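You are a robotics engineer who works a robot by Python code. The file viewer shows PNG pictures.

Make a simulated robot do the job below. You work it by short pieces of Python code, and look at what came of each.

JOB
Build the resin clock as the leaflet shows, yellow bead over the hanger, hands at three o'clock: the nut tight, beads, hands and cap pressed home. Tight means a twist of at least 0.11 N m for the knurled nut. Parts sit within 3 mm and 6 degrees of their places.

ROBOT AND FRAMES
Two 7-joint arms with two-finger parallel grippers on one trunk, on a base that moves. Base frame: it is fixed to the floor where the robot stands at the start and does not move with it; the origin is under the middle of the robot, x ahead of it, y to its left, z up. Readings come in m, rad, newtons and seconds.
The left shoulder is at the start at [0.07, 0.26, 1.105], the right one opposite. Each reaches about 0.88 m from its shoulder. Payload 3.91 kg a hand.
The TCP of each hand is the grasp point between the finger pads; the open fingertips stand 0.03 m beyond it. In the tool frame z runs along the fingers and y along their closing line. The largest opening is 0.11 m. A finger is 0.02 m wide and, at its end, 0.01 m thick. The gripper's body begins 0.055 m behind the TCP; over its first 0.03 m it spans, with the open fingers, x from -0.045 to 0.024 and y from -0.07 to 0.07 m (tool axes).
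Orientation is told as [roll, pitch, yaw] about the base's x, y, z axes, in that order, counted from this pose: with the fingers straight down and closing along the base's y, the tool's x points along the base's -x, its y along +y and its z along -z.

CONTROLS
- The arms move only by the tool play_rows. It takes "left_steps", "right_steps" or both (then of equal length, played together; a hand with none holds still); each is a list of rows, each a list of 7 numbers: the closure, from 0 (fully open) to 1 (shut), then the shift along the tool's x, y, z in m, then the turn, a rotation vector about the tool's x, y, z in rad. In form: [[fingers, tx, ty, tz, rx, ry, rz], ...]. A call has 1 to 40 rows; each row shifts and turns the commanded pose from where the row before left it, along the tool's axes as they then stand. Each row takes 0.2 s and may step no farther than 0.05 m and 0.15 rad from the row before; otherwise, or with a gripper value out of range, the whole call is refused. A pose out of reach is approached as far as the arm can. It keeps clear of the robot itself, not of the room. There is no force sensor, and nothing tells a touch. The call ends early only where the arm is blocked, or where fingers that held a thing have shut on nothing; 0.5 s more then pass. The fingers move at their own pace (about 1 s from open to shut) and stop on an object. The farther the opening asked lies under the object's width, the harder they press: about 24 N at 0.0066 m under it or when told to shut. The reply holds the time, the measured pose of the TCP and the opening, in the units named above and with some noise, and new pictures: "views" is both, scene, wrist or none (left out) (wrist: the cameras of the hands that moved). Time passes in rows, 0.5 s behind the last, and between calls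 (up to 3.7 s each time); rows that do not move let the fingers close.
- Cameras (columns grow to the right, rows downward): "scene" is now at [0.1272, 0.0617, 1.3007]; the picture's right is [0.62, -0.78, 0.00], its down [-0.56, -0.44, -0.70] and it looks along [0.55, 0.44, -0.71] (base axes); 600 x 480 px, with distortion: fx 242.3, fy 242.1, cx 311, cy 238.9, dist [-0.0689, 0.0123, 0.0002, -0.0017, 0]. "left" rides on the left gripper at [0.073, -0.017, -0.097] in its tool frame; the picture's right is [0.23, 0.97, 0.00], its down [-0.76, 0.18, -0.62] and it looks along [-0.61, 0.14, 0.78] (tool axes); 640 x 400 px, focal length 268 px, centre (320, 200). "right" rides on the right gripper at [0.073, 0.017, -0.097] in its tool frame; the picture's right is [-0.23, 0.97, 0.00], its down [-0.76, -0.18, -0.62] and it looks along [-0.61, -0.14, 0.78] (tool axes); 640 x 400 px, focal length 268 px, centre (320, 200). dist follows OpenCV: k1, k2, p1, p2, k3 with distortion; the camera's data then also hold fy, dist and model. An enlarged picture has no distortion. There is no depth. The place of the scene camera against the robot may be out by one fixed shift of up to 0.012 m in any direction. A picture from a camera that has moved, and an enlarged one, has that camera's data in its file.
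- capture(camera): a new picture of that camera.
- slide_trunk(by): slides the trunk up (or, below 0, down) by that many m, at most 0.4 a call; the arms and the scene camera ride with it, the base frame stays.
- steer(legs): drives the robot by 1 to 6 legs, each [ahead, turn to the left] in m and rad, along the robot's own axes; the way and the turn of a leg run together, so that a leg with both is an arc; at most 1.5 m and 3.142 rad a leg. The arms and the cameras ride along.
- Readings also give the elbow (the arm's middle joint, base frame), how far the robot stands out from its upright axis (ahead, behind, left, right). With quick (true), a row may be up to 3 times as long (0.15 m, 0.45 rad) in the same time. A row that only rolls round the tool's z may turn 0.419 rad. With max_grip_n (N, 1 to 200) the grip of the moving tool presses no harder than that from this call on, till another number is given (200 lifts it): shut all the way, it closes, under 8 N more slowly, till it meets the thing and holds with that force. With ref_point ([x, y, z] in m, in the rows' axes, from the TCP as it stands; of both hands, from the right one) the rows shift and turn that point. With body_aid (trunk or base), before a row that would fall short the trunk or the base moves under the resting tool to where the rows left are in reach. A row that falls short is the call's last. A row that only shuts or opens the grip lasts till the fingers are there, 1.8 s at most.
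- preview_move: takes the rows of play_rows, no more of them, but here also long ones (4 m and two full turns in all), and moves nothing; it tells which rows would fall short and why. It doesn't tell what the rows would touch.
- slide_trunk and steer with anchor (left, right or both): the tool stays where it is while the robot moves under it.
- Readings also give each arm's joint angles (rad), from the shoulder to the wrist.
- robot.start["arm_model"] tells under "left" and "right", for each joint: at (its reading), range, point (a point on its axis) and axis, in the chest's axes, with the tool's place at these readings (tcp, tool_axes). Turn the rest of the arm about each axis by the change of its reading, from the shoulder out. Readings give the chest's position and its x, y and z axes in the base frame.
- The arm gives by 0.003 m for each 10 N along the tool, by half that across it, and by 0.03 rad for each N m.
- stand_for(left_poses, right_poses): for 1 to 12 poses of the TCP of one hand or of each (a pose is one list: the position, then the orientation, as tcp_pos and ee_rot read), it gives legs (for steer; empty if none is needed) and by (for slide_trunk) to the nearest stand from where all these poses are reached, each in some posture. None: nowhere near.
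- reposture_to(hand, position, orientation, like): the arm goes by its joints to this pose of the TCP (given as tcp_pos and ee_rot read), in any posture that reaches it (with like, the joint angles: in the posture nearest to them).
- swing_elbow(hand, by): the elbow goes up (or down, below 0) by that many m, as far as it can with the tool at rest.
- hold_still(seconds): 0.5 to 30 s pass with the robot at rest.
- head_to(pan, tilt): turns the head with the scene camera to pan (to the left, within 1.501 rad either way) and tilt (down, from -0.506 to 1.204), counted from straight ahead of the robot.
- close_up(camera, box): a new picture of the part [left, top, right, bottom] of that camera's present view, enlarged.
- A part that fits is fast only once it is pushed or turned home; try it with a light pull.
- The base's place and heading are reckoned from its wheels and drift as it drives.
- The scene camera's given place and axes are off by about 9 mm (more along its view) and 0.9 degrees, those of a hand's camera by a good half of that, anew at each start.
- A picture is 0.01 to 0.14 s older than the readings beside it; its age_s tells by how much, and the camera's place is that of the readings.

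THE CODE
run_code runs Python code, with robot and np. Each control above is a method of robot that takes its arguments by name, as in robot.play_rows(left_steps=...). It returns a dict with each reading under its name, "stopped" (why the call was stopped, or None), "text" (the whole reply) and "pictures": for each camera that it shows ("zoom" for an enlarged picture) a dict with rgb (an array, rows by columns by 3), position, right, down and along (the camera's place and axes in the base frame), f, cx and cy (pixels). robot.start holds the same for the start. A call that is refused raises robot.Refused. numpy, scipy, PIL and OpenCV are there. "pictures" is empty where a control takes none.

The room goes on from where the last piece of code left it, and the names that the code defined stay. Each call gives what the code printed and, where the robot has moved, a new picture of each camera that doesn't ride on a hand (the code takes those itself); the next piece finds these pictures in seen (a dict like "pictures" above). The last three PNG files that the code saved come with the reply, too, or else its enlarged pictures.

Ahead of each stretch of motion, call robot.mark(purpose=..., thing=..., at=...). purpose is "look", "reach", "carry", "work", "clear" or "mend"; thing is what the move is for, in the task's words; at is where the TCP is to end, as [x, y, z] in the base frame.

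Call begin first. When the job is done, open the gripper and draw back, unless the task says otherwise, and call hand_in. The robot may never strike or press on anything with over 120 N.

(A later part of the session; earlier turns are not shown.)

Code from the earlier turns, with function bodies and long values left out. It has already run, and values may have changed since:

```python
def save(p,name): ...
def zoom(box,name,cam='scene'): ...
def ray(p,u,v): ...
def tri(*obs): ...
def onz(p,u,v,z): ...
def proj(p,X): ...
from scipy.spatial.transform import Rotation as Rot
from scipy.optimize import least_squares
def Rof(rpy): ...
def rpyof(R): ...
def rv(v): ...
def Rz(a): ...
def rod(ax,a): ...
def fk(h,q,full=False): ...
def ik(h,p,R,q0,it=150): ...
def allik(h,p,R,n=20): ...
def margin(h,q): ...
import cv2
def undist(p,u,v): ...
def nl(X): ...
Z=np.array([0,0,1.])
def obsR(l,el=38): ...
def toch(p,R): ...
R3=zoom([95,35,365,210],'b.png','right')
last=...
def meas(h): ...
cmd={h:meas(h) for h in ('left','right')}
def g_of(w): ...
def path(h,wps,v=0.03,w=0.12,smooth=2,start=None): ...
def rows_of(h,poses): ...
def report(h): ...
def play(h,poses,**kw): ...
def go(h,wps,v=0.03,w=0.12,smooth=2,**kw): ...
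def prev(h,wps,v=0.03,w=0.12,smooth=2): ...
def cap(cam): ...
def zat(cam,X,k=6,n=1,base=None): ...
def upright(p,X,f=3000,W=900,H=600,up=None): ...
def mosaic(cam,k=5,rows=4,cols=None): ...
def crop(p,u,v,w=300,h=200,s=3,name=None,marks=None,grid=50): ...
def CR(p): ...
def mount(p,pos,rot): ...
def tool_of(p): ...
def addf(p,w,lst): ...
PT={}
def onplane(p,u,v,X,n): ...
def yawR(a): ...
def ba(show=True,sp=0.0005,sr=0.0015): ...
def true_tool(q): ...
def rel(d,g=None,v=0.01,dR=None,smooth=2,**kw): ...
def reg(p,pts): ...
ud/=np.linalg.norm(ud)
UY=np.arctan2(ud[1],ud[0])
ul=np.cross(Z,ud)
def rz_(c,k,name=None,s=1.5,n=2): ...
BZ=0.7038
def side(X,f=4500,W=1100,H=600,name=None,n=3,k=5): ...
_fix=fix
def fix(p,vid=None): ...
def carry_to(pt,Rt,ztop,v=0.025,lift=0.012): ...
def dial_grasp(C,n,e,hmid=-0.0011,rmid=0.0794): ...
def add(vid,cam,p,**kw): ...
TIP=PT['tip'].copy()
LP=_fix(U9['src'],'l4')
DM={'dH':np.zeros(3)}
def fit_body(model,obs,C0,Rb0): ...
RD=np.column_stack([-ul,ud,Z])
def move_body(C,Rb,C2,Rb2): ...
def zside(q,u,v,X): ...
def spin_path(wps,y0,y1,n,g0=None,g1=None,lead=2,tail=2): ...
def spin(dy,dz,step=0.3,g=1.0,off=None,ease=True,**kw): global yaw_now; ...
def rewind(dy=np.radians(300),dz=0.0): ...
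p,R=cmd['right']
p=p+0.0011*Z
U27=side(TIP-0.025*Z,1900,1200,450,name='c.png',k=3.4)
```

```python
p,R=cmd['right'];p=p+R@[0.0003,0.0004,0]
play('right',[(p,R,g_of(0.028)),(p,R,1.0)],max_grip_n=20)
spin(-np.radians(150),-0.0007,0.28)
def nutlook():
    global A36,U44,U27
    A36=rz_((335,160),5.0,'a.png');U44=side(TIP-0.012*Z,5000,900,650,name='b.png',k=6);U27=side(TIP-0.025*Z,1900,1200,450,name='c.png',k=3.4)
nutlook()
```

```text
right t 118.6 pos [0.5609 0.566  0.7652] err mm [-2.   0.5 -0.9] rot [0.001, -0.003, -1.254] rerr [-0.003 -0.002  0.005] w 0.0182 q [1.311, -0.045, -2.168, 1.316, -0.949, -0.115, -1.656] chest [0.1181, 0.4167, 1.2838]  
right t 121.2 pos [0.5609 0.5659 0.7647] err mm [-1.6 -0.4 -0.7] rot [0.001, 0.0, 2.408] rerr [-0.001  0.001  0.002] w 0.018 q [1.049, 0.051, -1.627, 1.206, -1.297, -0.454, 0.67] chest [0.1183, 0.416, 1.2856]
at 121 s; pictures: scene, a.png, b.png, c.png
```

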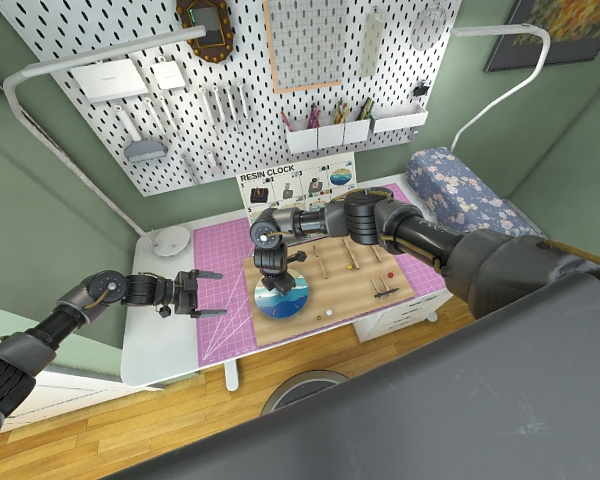

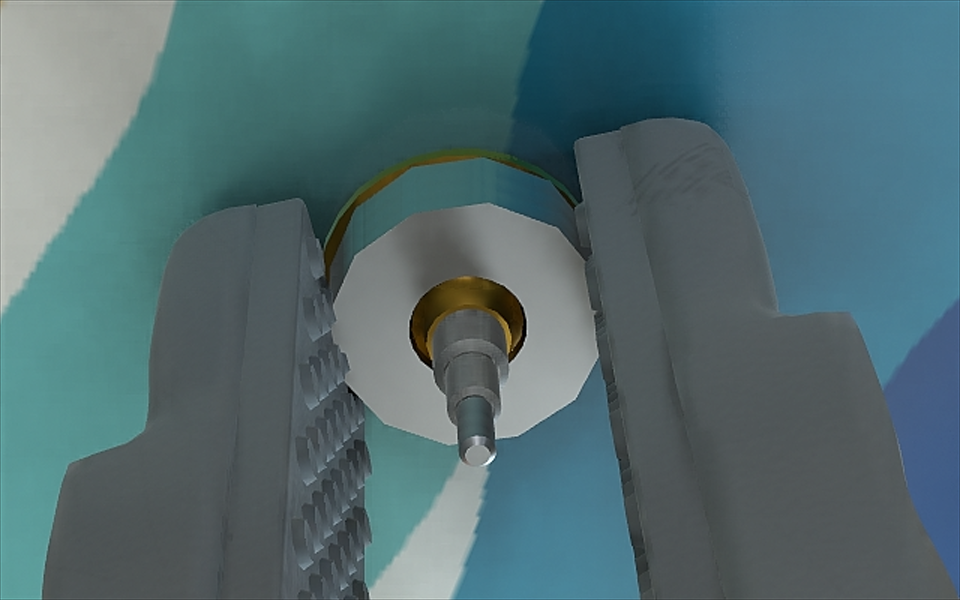

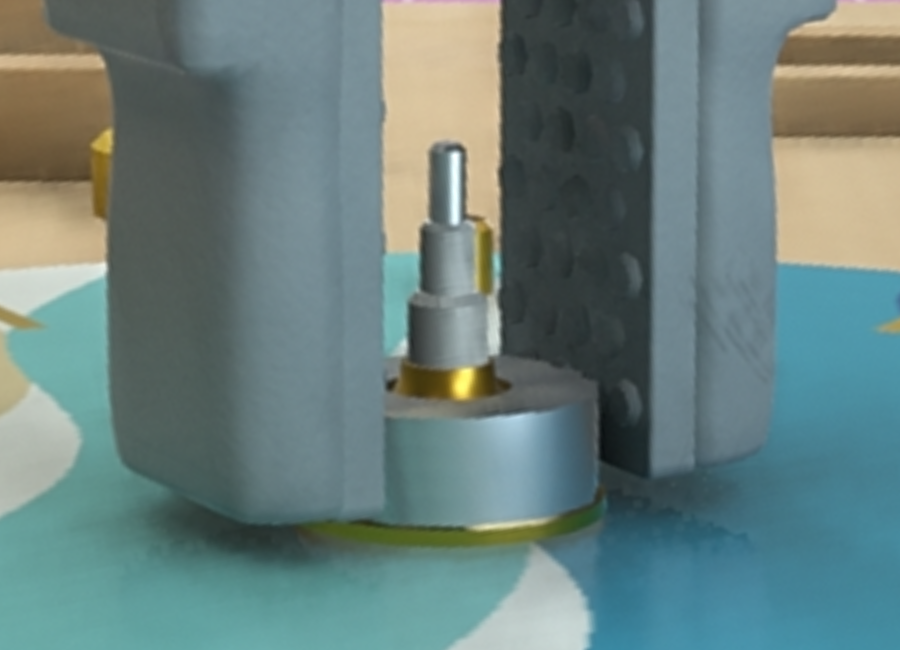

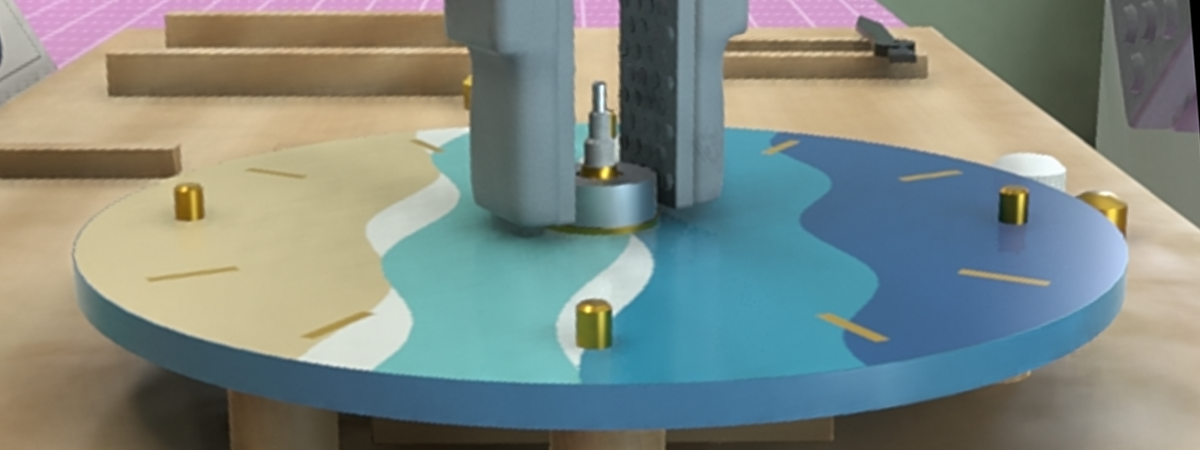

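```python
spin(-np.radians(25),-0.0001,0.12)
nutlook()
```

```text
right t 122.5 pos [0.5618 0.5655 0.7644] err mm [-0.9 -0.9 -0.9] rot [0.001, 0.002, 1.97] rerr [-0.002  0.    -0.   ] w 0.0189 q [1.056, 0.049, -1.639, 1.211, -1.292, -0.445, 1.115] chest [0.1176, 0.4151, 1.285]
at 122 s; pictures: scene, a.png, b.png, c.png
```

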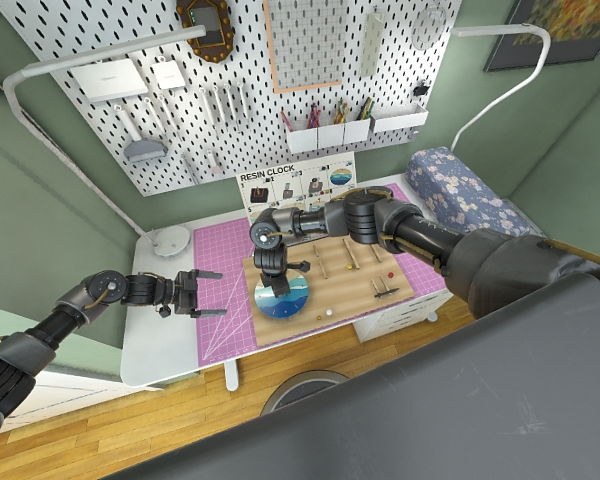

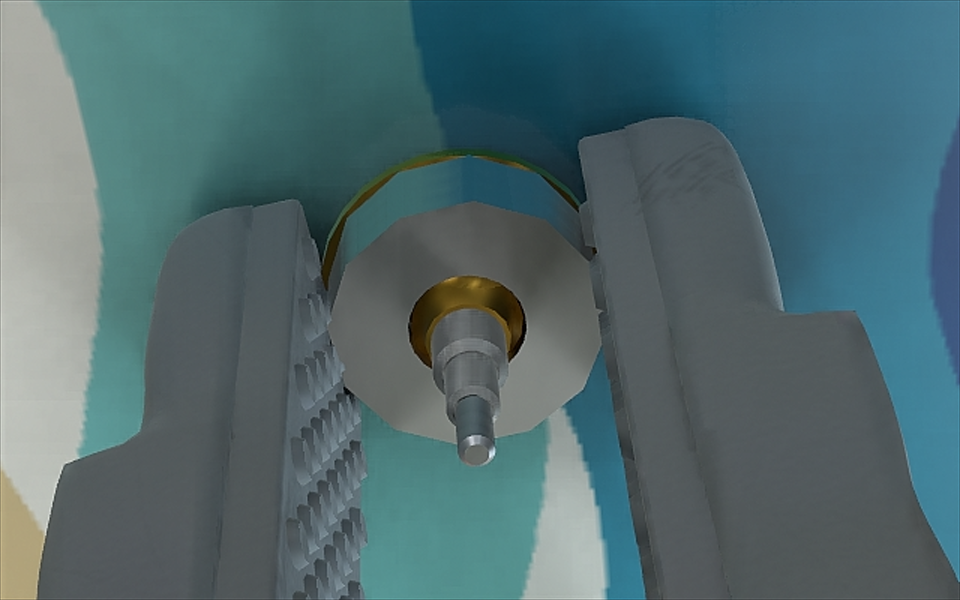

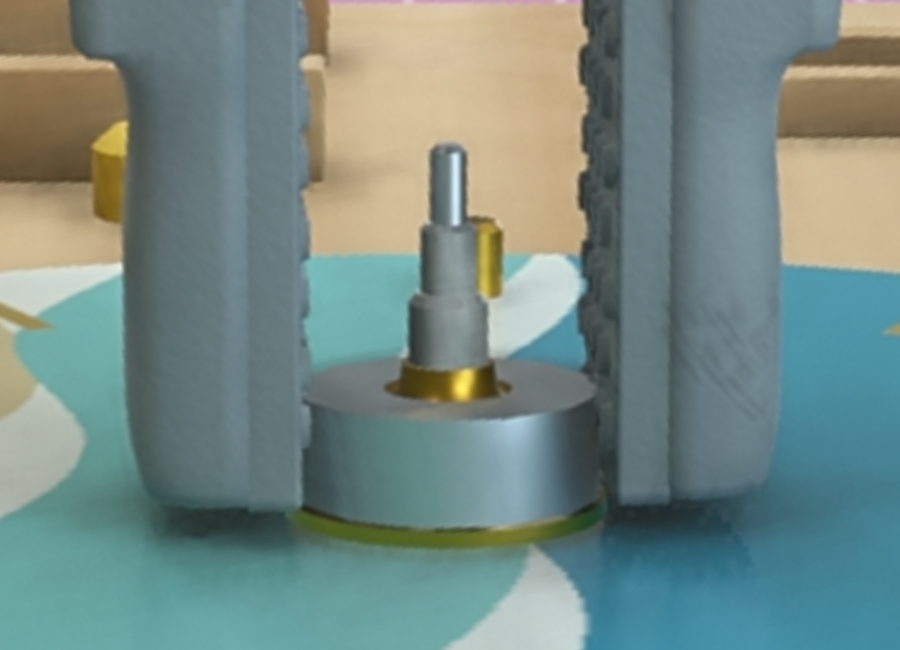

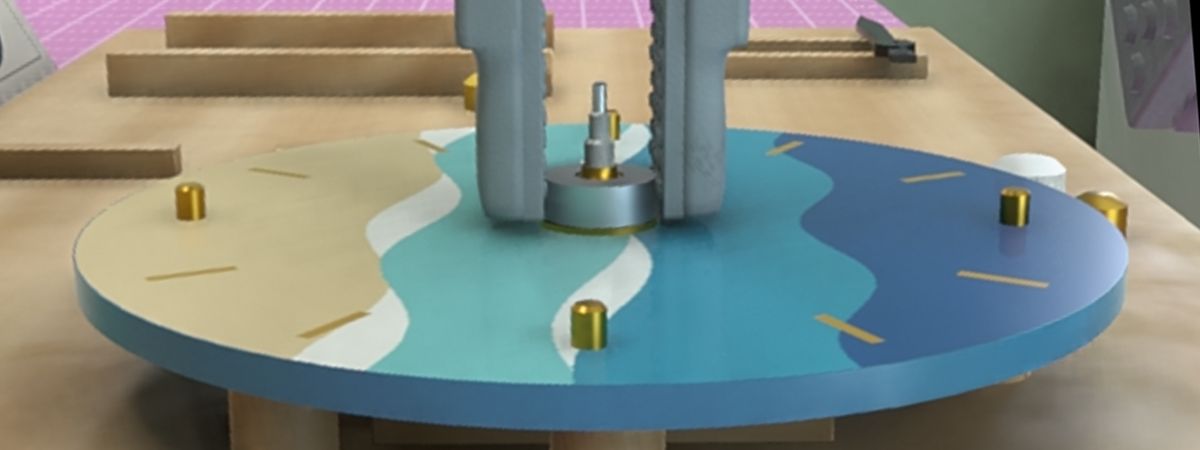

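```python
spin(-np.radians(20),-0.00005,0.1)
nutlook()
```

```text
right t 123.7 pos [0.5618 0.5659 0.7642] err mm [-1.1 -0.5 -1. ] rot [0.001, 0.003, 1.626] rerr [-0.003  0.001  0.005] w 0.0189 q [1.056, 0.049, -1.642, 1.211, -1.288, -0.443, 1.459] chest [0.1178, 0.4152, 1.2851]
at 124 s; pictures: scene, a.png, b.png, c.png
```

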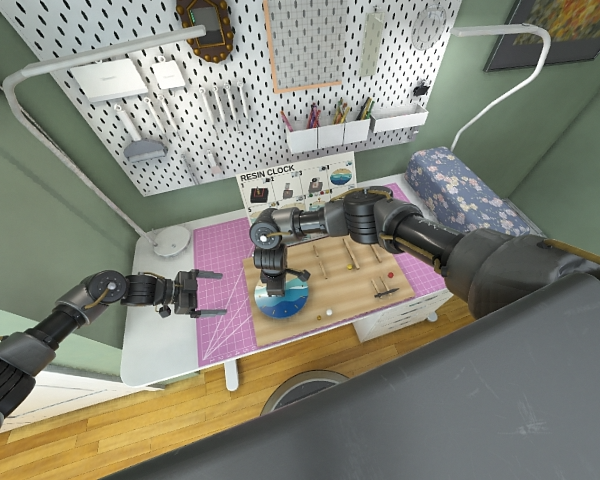

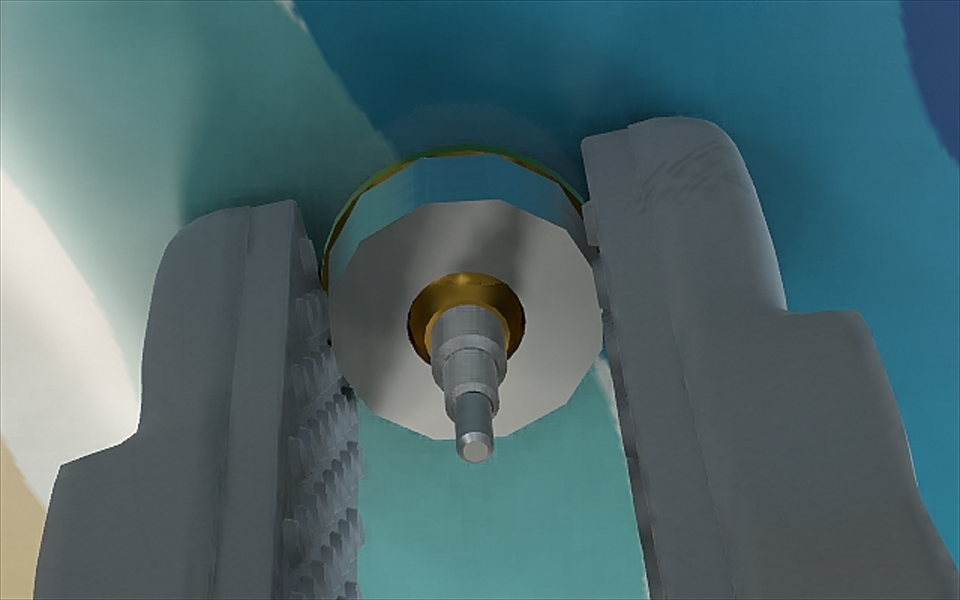

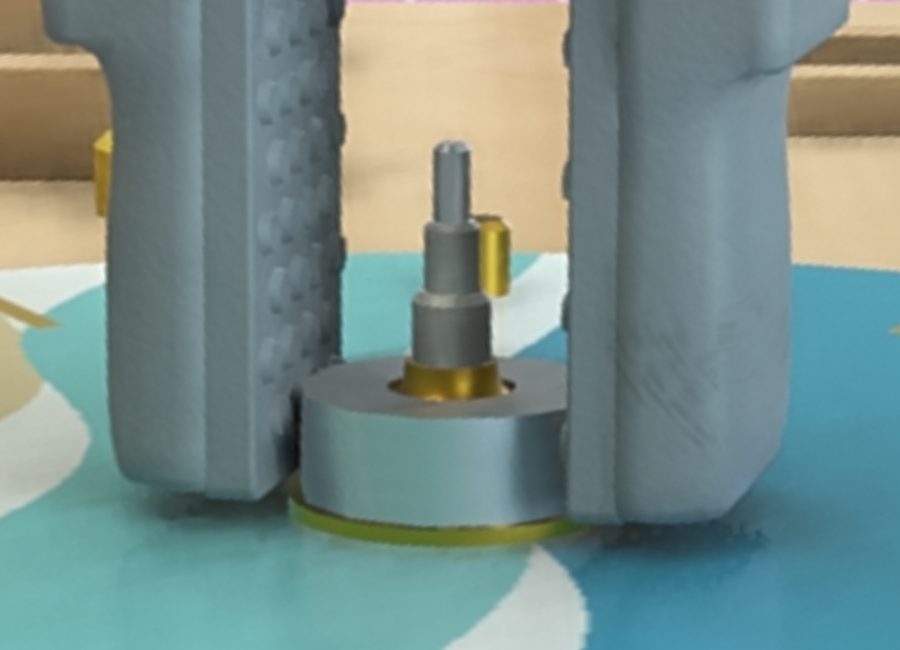

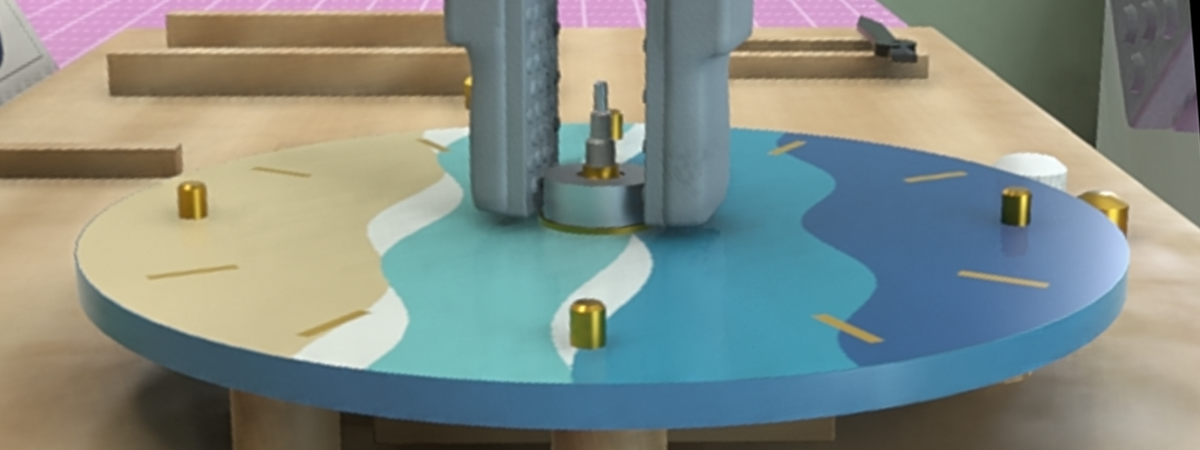

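```python
spin(-np.radians(20),0,0.1,max_grip_n=200)
A36=rz_((335,160),5.0,'a.png')
q=_fix(R3|{'cam':'right'},'r0')
for u,v in[(482,129),(565,187),(552,236),(461,250),(430,210)]:
    d=onz(q,u,v,0.725)-TIP;print('peg',round(d@ud*1e3,1),round(d@ul*1e3,1))
U45=side(PT['green'],7000,700,500,name='b.png',k=6)
U27=side(TIP-0.025*Z,1900,1200,450,name='c.png',k=3.4);print(PT['green'])
```

```text
right t 125.1 pos [0.5618 0.5657 0.7641] err mm [-1.2 -0.6 -1.1] rot [0.002, 0.003, 1.278] rerr [-0.002  0.003  0.006] w 0.0183 q [1.044, 0.051, -1.618, 1.204, -1.299, -0.459, 1.792] chest [0.1199, 0.4162, 1.2869]  
peg -68.5 0.4
peg -1.2 68.2
peg 47.6 48.1
peg 46.8 -47.7
peg -1.2 -67.7
[0.6744 0.6208 0.7122]
at 125 s; pictures: scene, a.png, b.png, c.png
```

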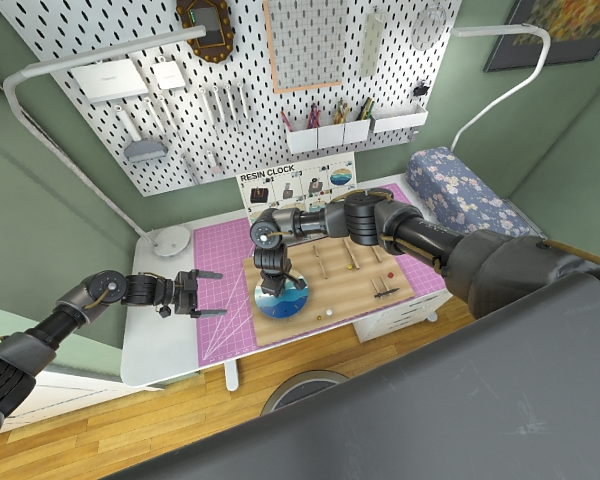

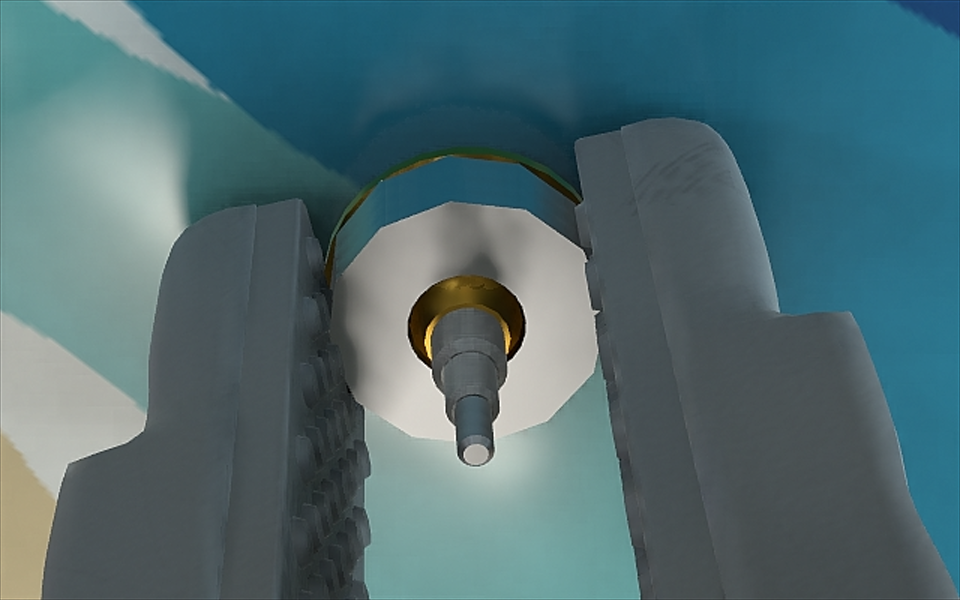

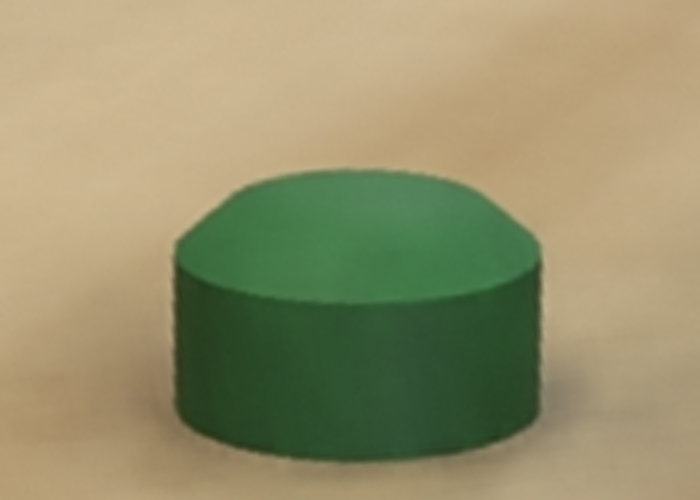

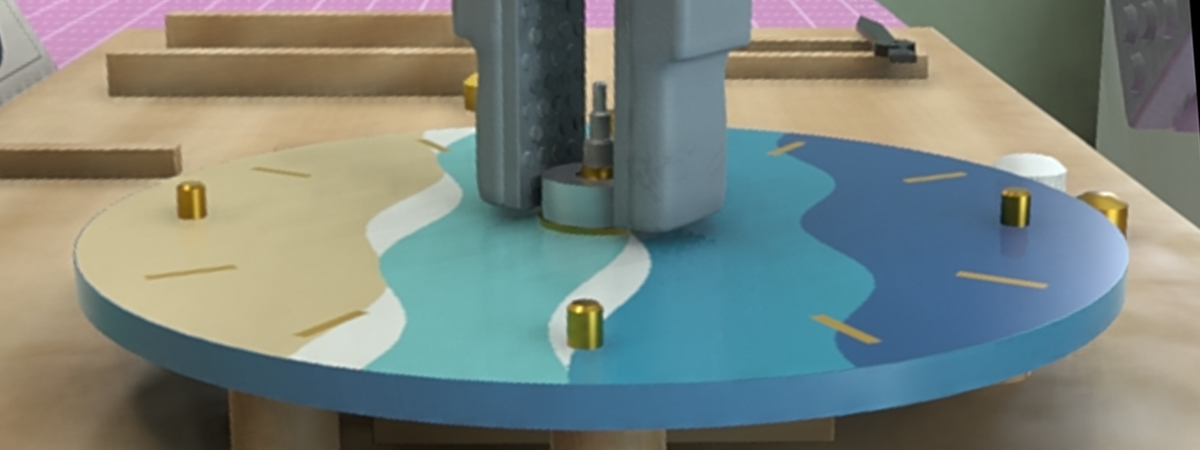

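```python
YB=UY+np.pi/2
ql=fix(U45);GREEN=PT['green'].copy();x=zside(ql,358,253,GREEN);Dg=np.linalg.norm(ql['position']-x);print(x,366*Dg/7000,157*(Dg-0.008)/7000/0.95)
GREEN[2]=BZ+0.0075
p,R=cmd['right']
robot.mark(purpose='clear',thing='knurled nut',at=(p+0.035*Z).tolist())
play('right',[(p,R,g_of(0.027))])
robot.mark(purpose='reach',thing='green bead',at=[GREEN[0],GREEN[1],BZ+0.032])
def circ(q,C,r,col=(255,0,0),n=24):
    for a in np.arange(n)*2*np.pi/n:
        u,v=proj(q,C+r*np.array([np.cos(a),np.sin(a),0]));cv2.circle(q['rgb'],(int(round(u-.5)),int(round(v-.5))),1,col,-1)
go('right',carry_to(np.r_[GREEN[:2],BZ+0.046],yawR(YB),0.80),smooth=3)
A37=rz_((335,125),4,'a.png');U46=side(GREEN+0.004*Z,5000,900,600,name='b.png',k=6);U27=side(TIP-0.025*Z,1900,1200,450,name='c.png',k=3.4)
```

```text
[0.6741 0.6205 0.712 ] 0.017763858787483322 0.007832197217405879
right t 125.6 pos [0.5621 0.5658 0.764 ] err mm [-0.9 -0.5 -1.2] rot [0.004, 0.001, 1.27] rerr [ 0.     0.004 -0.002] w 0.0271 q [1.044, 0.049, -1.616, 1.201, -1.3, -0.461, 1.799] chest [0.1201, 0.4162, 1.2869]  
right t 129.3 pos [0.673  0.6199 0.7476] err mm [-1.4 -0.9 -2.2] rot [0.003, 0.001, 1.915] rerr [-0.002  0.002 -0.001] w 0.0271 q [1.162, -0.356, -2.564, 0.333, -0.819, 0.564, 1.171] chest [0.1179, 0.4164, 1.2842]
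at 129 s; pictures: scene, a.png, b.png, c.png
```

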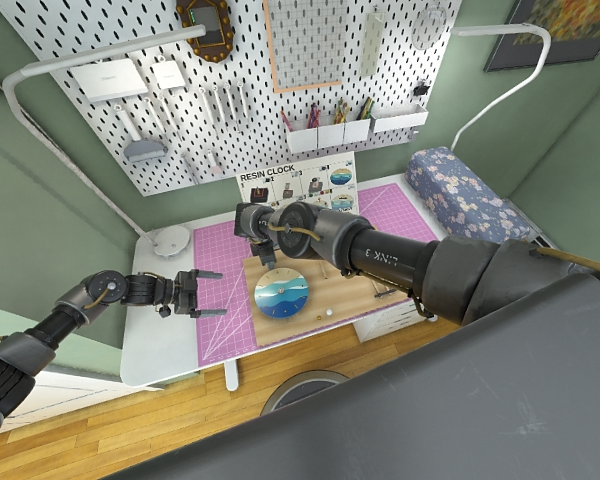

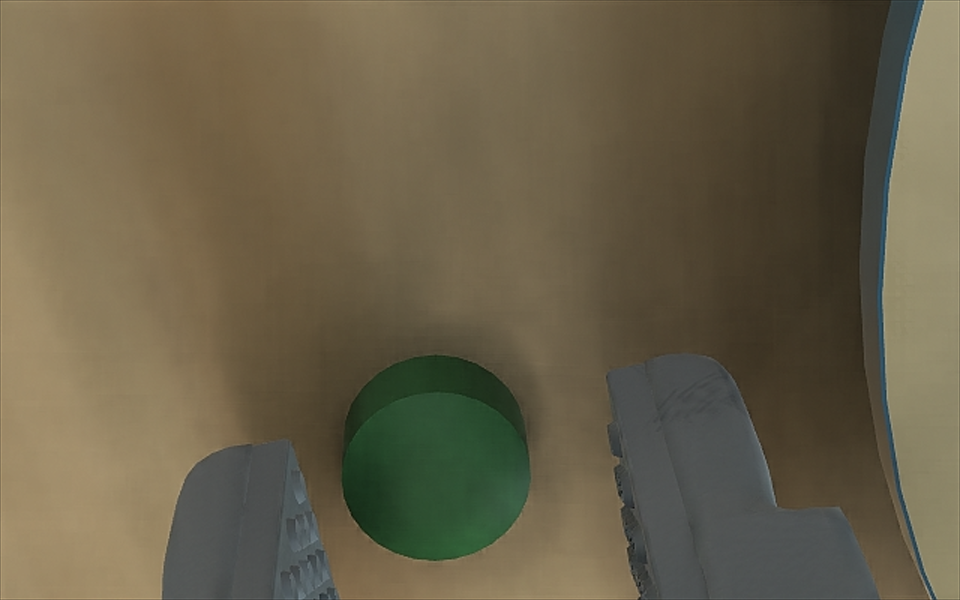

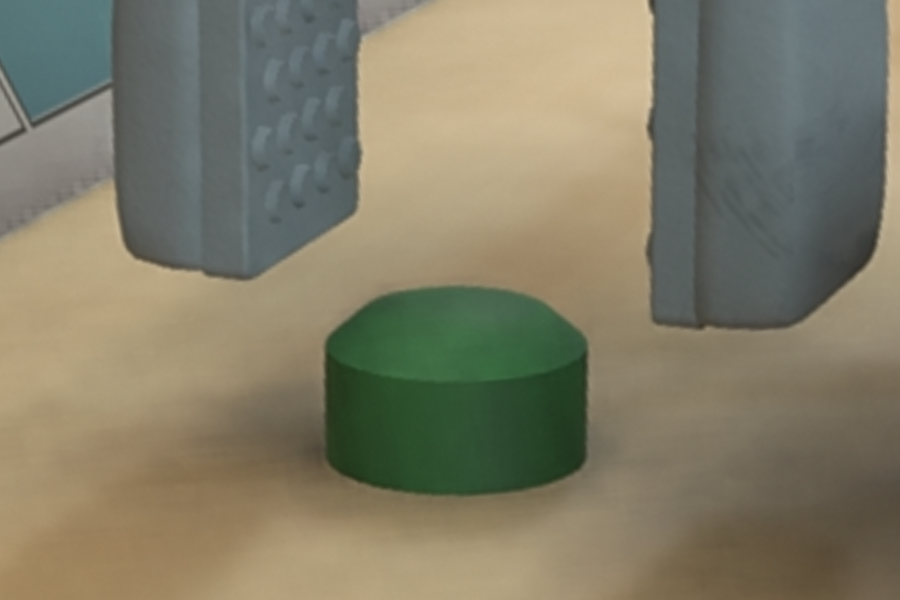

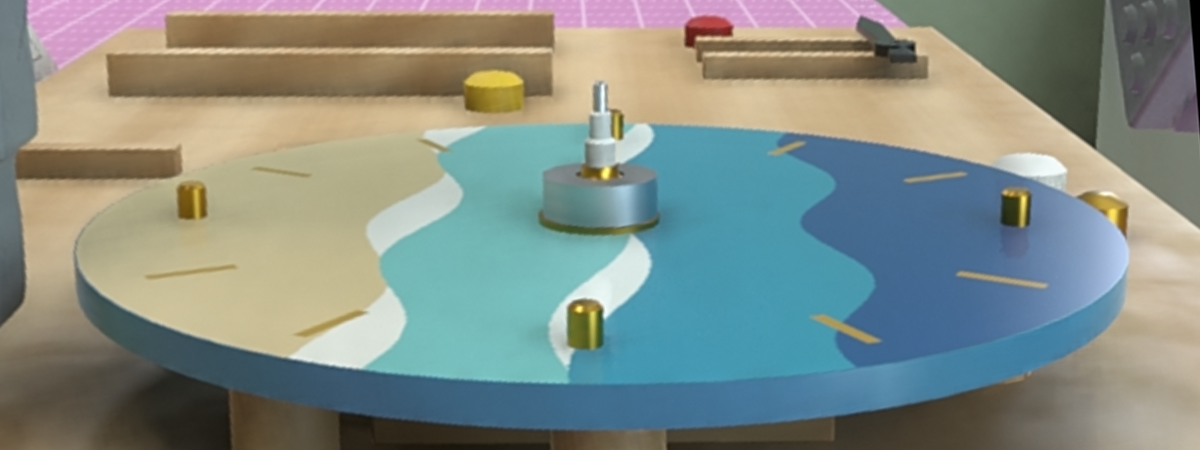

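```python
GREEN[2]=BZ+0.008
qa=reg(A37,[(GREEN,436,477)]);qb=reg(U46,[(GREEN,456.5,346)])
fa,e=tri((qa,290,439),(qb,358,210));pt_,Rt=true_tool(qa);print(fa,e,pt_+Rt@[0.00975,-0.01435,0.03])
c=(fa-Rt@[0.00975,-0.01435,0])*0.6+0.4*(pt_+Rt@[0,0,0.03]);print('tips centre',c,(c-GREEN)*1e3)
d=np.r_[GREEN[:2]-c[:2],BZ+0.0015-c[2]]
oL=dict(p12=(192,184),p9=(585,303),p6=(1015,191),t11=(191,272),t10=(330,324),t8=(845,329),t7=(1002,279),t1=(282,172),t4=(787,149),t2=(433,145),t5=(935,177))
qd_=reg(U27,[('tip',600,82)]);DC,Rd=fit_body(DM,[(qd_,oL)],TIP-0.02*Z,RD);print(DC,(DC-TIP)*1e3,np.degrees(Rot.from_matrix(Rd@RD.T).as_rotvec()),qd_['shift'])
prev('right',[(cmd['right'][0]+d,None,None)],0.005)
```

```text
[0.6885 0.6152 0.7178] [0.0001, 0.0001] [0.6887 0.6147 0.7185]
tips centre [0.6718 0.6194 0.7181] [-2.6042 -1.4057  6.3122]
fit res [0.22 0.2  0.17 0.08 0.27 0.15 0.1  0.14 0.14 0.17 0.03]
[0.5616 0.5644 0.7314] [  0.2023  -0.9474 -24.1155] [ 0.0523 -0.0614 -2.8144] [ 0.     -0.      0.0001]
right hand would fall short: row 2, 3 (row 2: joint 3 at its end (1 is at the shoulder); short by 0.006 m and 0.0 rad; another posture of the arm reaches the last pose; with body_aid the robot looks for a place from which the rows are in reach)
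at 129 s; pictures: scene
```

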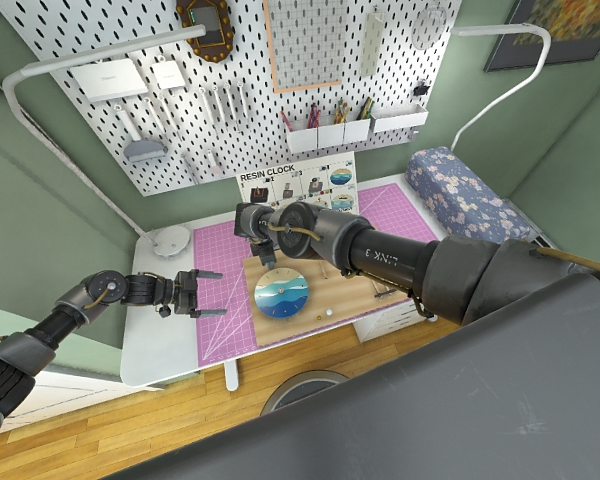

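```python
Uold=side(TIP-0.025*Z,1900,1200,450,k=3.4)
r=robot.slide_trunk(by=-0.04,anchor='both');last.update(r);report('right');report('left')
A37=rz_((335,125),4,'a.png');U46=side(GREEN+0.004*Z,5000,900,600,name='b.png',k=6);U27=side(TIP-0.025*Z,1900,1200,450,name='c.png',k=3.4)
```

```text
right t 130.6 pos [0.6738 0.6202 0.7478] err mm [-0.6 -0.6 -2. ] rot [0.001, 0.001, 1.915] rerr [-0.001  0.001 -0.001] w 0.0271 q [1.288, -0.26, -2.292, 0.578, -0.958, 0.347, 1.101] chest [0.1181, 0.4151, 1.2458]  
left t 130.6 pos [0.5143 0.7527 0.8087] err mm [ 0.9  0.2 -1.1] rot [0.004, -0.908, -1.225] rerr [ 0.    -0.002  0.002] w 0.1101 q [0.833, 0.696, -1.201, 1.456, -0.906, 0.283, 0.485] chest [0.1181, 0.4151, 1.2458]
at 131 s; pictures: scene, a.png, b.png, c.png
```

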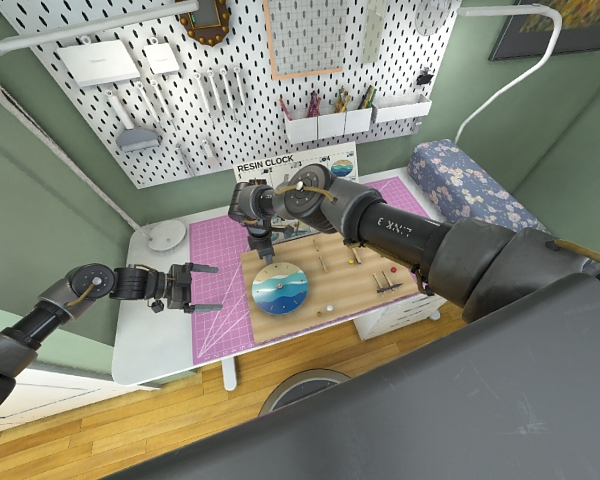

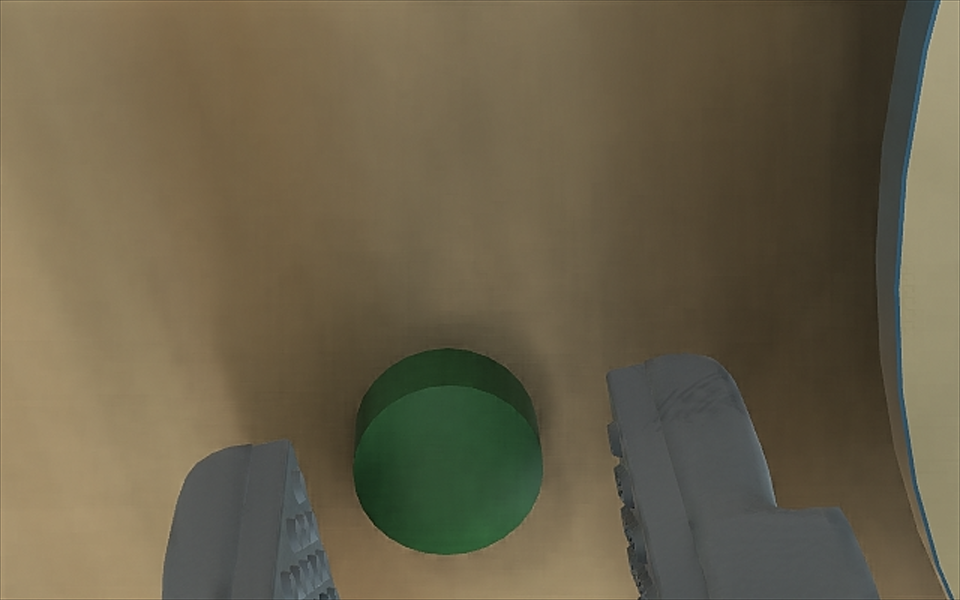

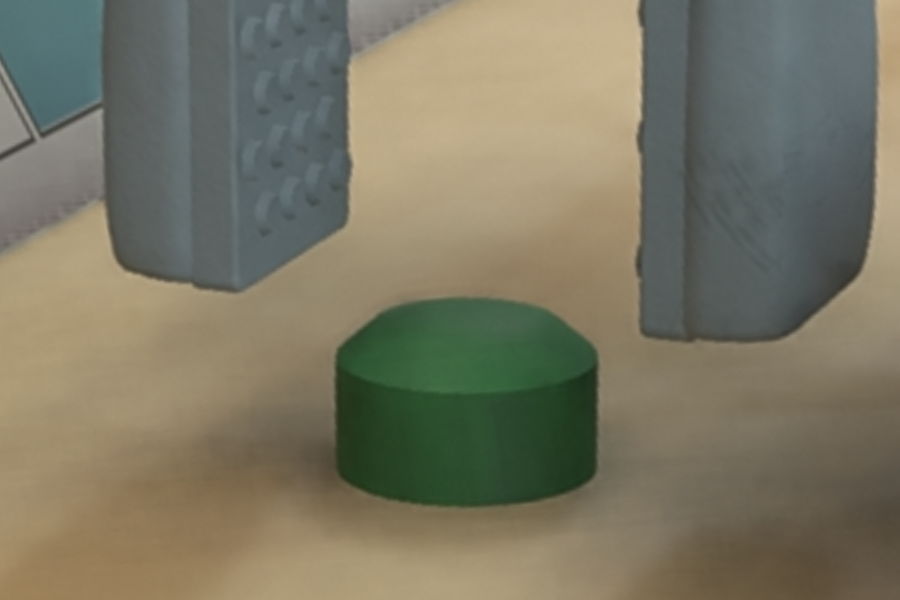

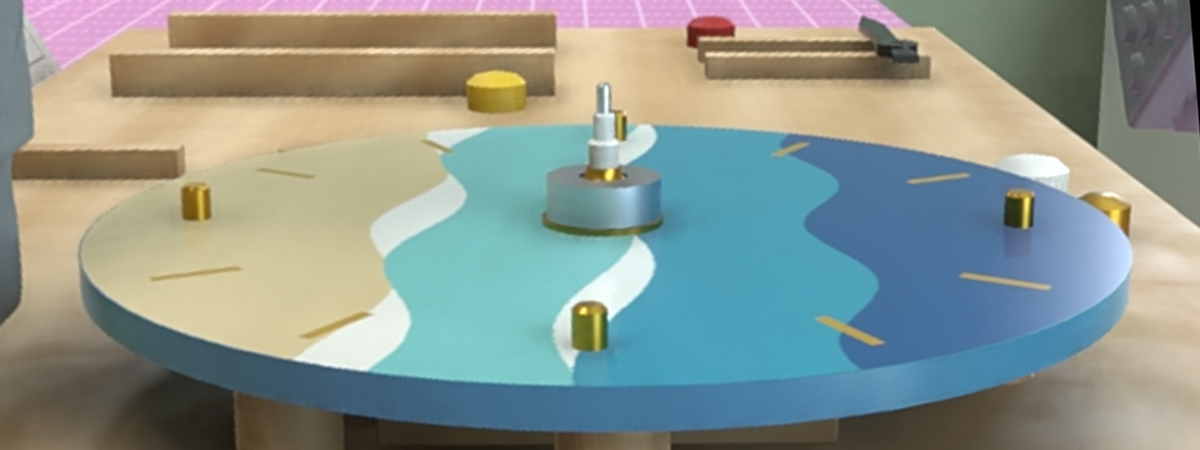

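```python
LP['position']=LP['position']+reg(U27,[('tip',603.7,83.7)])['shift']
qa=reg(A37,[(GREEN,448,470)]);qb=reg(U46,[(GREEN,467,357)])
fa,e=tri((qa,290,439),(qb,348,222));pt_,Rt=true_tool(qa);print(fa,e,pt_+Rt@[0.00975,-0.01435,0.03])
c=(fa-Rt@[0.00975,-0.01435,0])*0.6+0.4*(pt_+Rt@[0,0,0.03]);print('tips centre',c,(c-GREEN)*1e3)
d=np.r_[GREEN[:2]-c[:2],BZ+0.0018-c[2]]
def down_grip(d,n=7,g=None):
    p,R=cmd['right'];ps=path('right',[(p+d,None,g)],0.006);ps+=[ps[-1],(ps[-1][0],R,1.0)]
    return play('right',ps,max_grip_n=n)
down_grip(d)
U47=side(GREEN+0.004*Z,5000,900,600,name='c.png',k=6)
def pin(k): return DC+Rd@DM[k]
if last['right_width']>0.015 and not last['stopped']:
    robot.mark(purpose='carry',thing='green bead',at=(pin('p9')+0.026*Z).tolist())
    go('right',carry_to(pin('p9')+Z*0.0365,yawR(YB),0.785),smooth=3,max_grip_n=200)
    A38=rz_((335,95),2.1,'a.png',1.7);U48=side(pin('p9')+0.004*Z,4500,900,600,name='b.png',k=6)
```

```text
[0.6896 0.6162 0.7177] [0.0001, 0.0001] [0.6897 0.6156 0.7185]
tips centre [0.6728 0.6203 0.7181] [-1.5536 -0.5086  6.2671]
right t 133.2 pos [0.675  0.6213 0.7374] err mm [-0.9  0.   0.1] rot [0.005, -0.001, 1.915] rerr [-0.001  0.005 -0.001] w 0.0176 q [1.239, -0.305, -2.367, 0.454, -0.934, 0.426, 1.084] chest [0.1182, 0.4153, 1.2458]  
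right t 136.1 pos [0.5404 0.6321 0.7715] err mm [-0.5  0.  -2. ] rot [0.002, 0.002, 1.919] rerr [-0.003  0.001  0.003] w 0.0168 q [1.314, -0.169, -1.984, 1.196, -1.14, -0.103, 1.447] chest [0.1195, 0.4157, 1.2454]
at 136 s; pictures: scene, c.png, a.png, b.png
```

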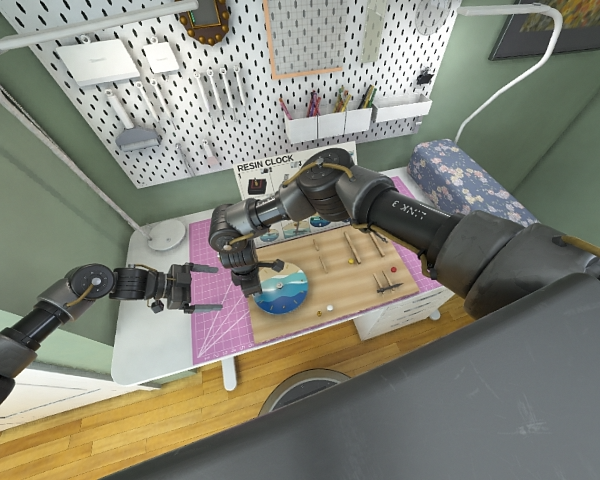

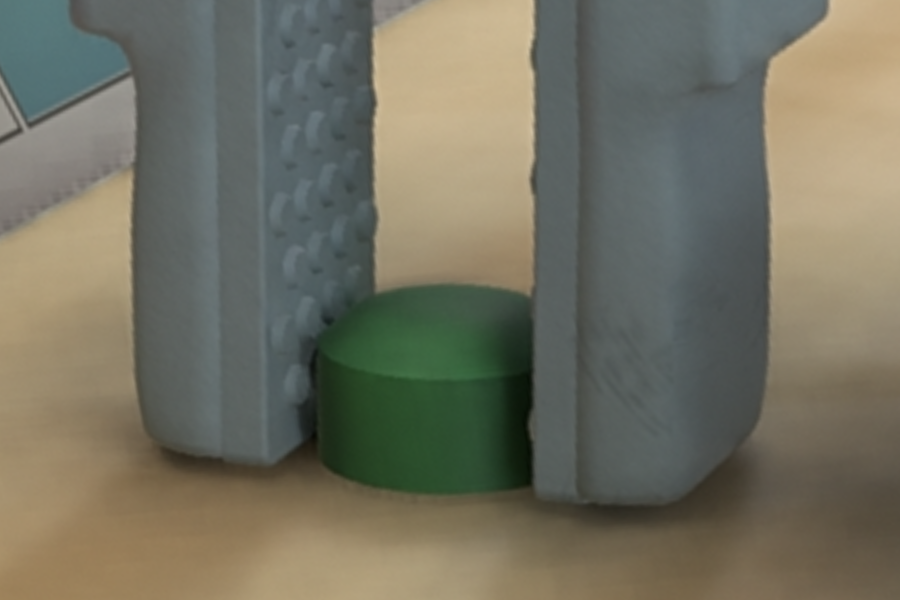

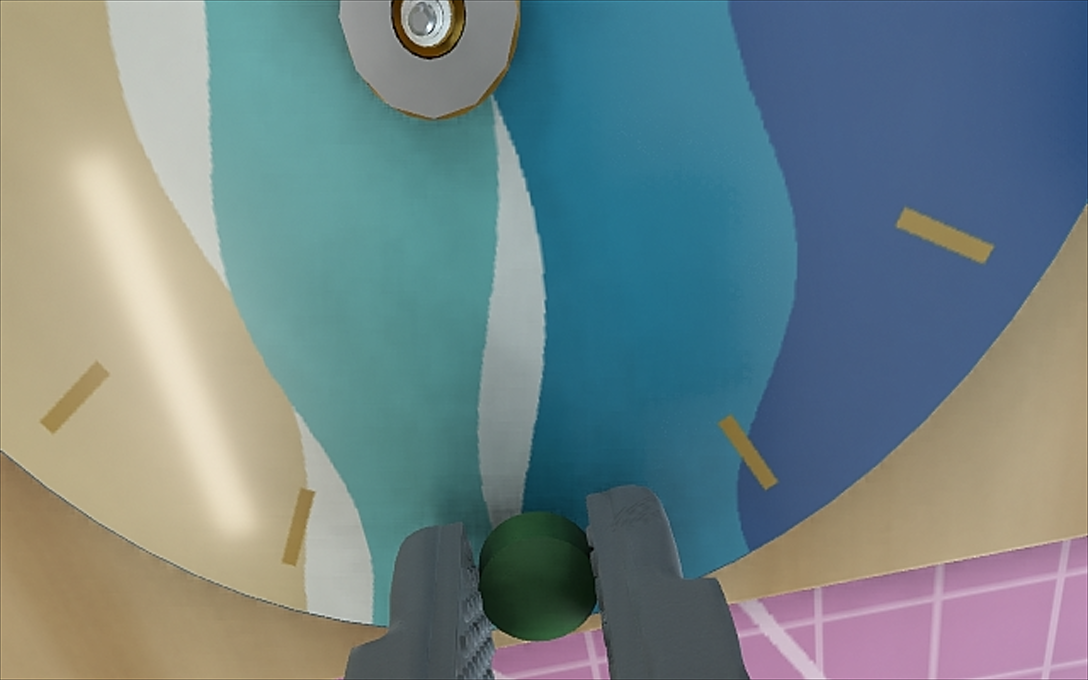

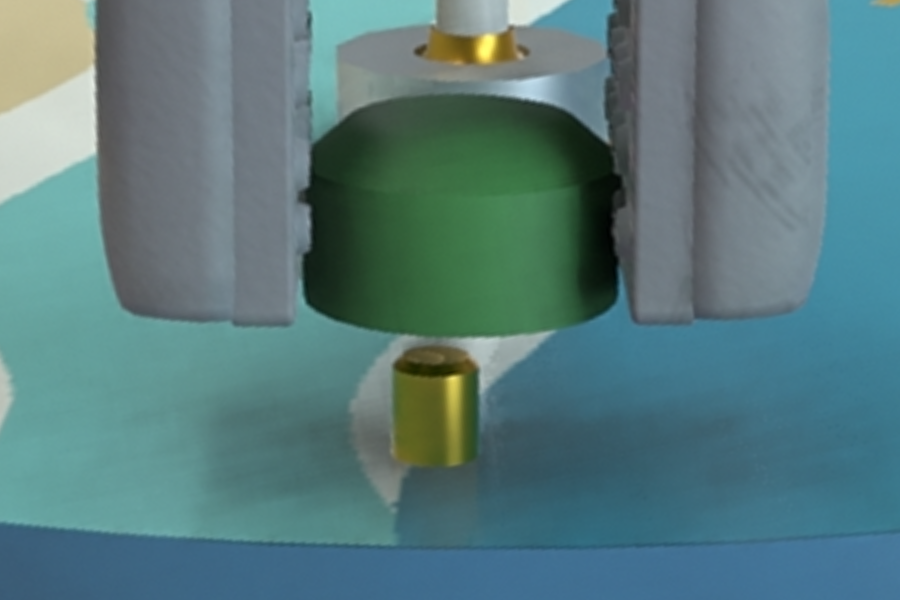

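```python
def edge_fit(q,C,r,span=6,arcs=None,n=90):
    """edge points near the projected circle"""
    im=cv2.GaussianBlur(q['rgb'].astype(np.float32),(0,0),1.0);out=[]
    c=proj(q,C)
    for a in np.arange(n)*2*np.pi/n:
        P=proj(q,C+r*np.array([[np.cos(a+e),np.sin(a+e),0] for e in(0,.01)]));t=P[1]-P[0];nn=np.array([t[1],-t[0]]);nn/=np.linalg.norm(nn)
        ang=np.degrees(np.arctan2(*(P[0]-c)[::-1]))%360
        if arcs and not any(lo<=ang<=hi for lo,hi in arcs): continue
        s=np.arange(-span,span+.01,.25);xy=P[0]-.5+s[:,None]*nn
        v=cv2.remap(im,xy[:,0][None].astype(np.float32),xy[:,1][None].astype(np.float32),cv2.INTER_CUBIC)[0]
        g=np.linalg.norm(v[4:]-v[:-4],axis=1);i=g.argmax()
        if g[i]>2.5 and 0<i<len(g)-1: out.append(P[0]+s[i+2]*nn)
    return np.array(out)
def circ_res(q,C,r,pts):
    a=np.linspace(0,2*np.pi,721);E=proj(q,C+r*np.column_stack([np.cos(a),np.sin(a),0*a]));T=np.gradient(E,axis=0);N=T[:,::-1]*[1,-1];N/=np.linalg.norm(N,axis=1)[:,None]
    i=((pts[:,None]-E[None])**2).sum(2).argmin(1)
    return ((pts-E[i])*N[i]).sum(1)*np.linalg.norm(C-q['position'])/q['f']*1e3
def fit_cyl(C,items,span=8):
    """items: (picture, dz, r, arcs); returns the centre"""
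    for sp_ in(span,4):
        E=[edge_fit(q,C+dz*Z,r,sp_,arcs) for q,dz,r,arcs in items]
        f=lambda x:np.concatenate([circ_res(q,x*1e-3+C+dz*Z,r,e) for(q,dz,r,_),e in zip(items,E) if len(e)])
        s=least_squares(f,np.zeros(3)+1e-3,loss='soft_l1',f_scale=0.05,diff_step=None);C=C+s.x*1e-3
    print('cyl',[len(e) for e in E],'med',np.median(np.abs(s.fun)).round(3))
    return C
def overlay(items,C,names):
    d={}
    for q,dz,r,_ in items:
        o=d.setdefault(id(q),dict(q,rgb=q['rgb'].copy()));circ(o,C+dz*Z,r,n=36)
    for o,nm in zip(d.values(),names): save(o,nm)
A39=rz_((338,150),6,n=3)
qa=reg(A38,[(pin('t11'),74,397),(pin('t10'),298.5,527),(pin('t8'),748,452),(pin('t7'),945,235)]);print(qa['shift'],[(proj(qa,pin(k))).round(1) for k in('t11','t10','t8','t7')],onz(qa,422,19,TIP[2])-TIP)
def like(q,p): s=fix(p);s['position']=s['position']+q['shift'];return s
qz=like(qa,A39);qb=reg(U48,[(pin('p9'),435,355)])
x,e=tri((qa,538,588),(qb,462,160));print(x,e)
it=[(qz,0,0.009,[(40,140),(220,320)]),(qz,-0.008,0.009,[(220,320)]),(qb,-0.008,0.009,[(5,175)])]
x=fit_cyl(x,it);overlay(it,x,['a.png','b.png']);d=x-pin('p9');print(d@ud*1e3,d@ul*1e3,d[2]*1e3-8);pt_,Rt=true_tool(qa);print(Rt.T@(x-pt_))
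```

```text
[ 0.0004 -0.0006 -0.    ] [array([ 74.2, 397.2]), array([298.4, 527.1]), array([748.4, 451.8]), array([944.6, 234.4])] [ 0.0004 -0.0009  0.    ]
[0.5397 0.6313 0.7484] [0.0001, 0.0001]
cyl [38, 24, 36] med 0.03
-1.393941508714418 0.12548280099830691 3.665796029204923
[-0.0006  0.      0.0231]
at 136 s; pictures: a.png, b.png
```

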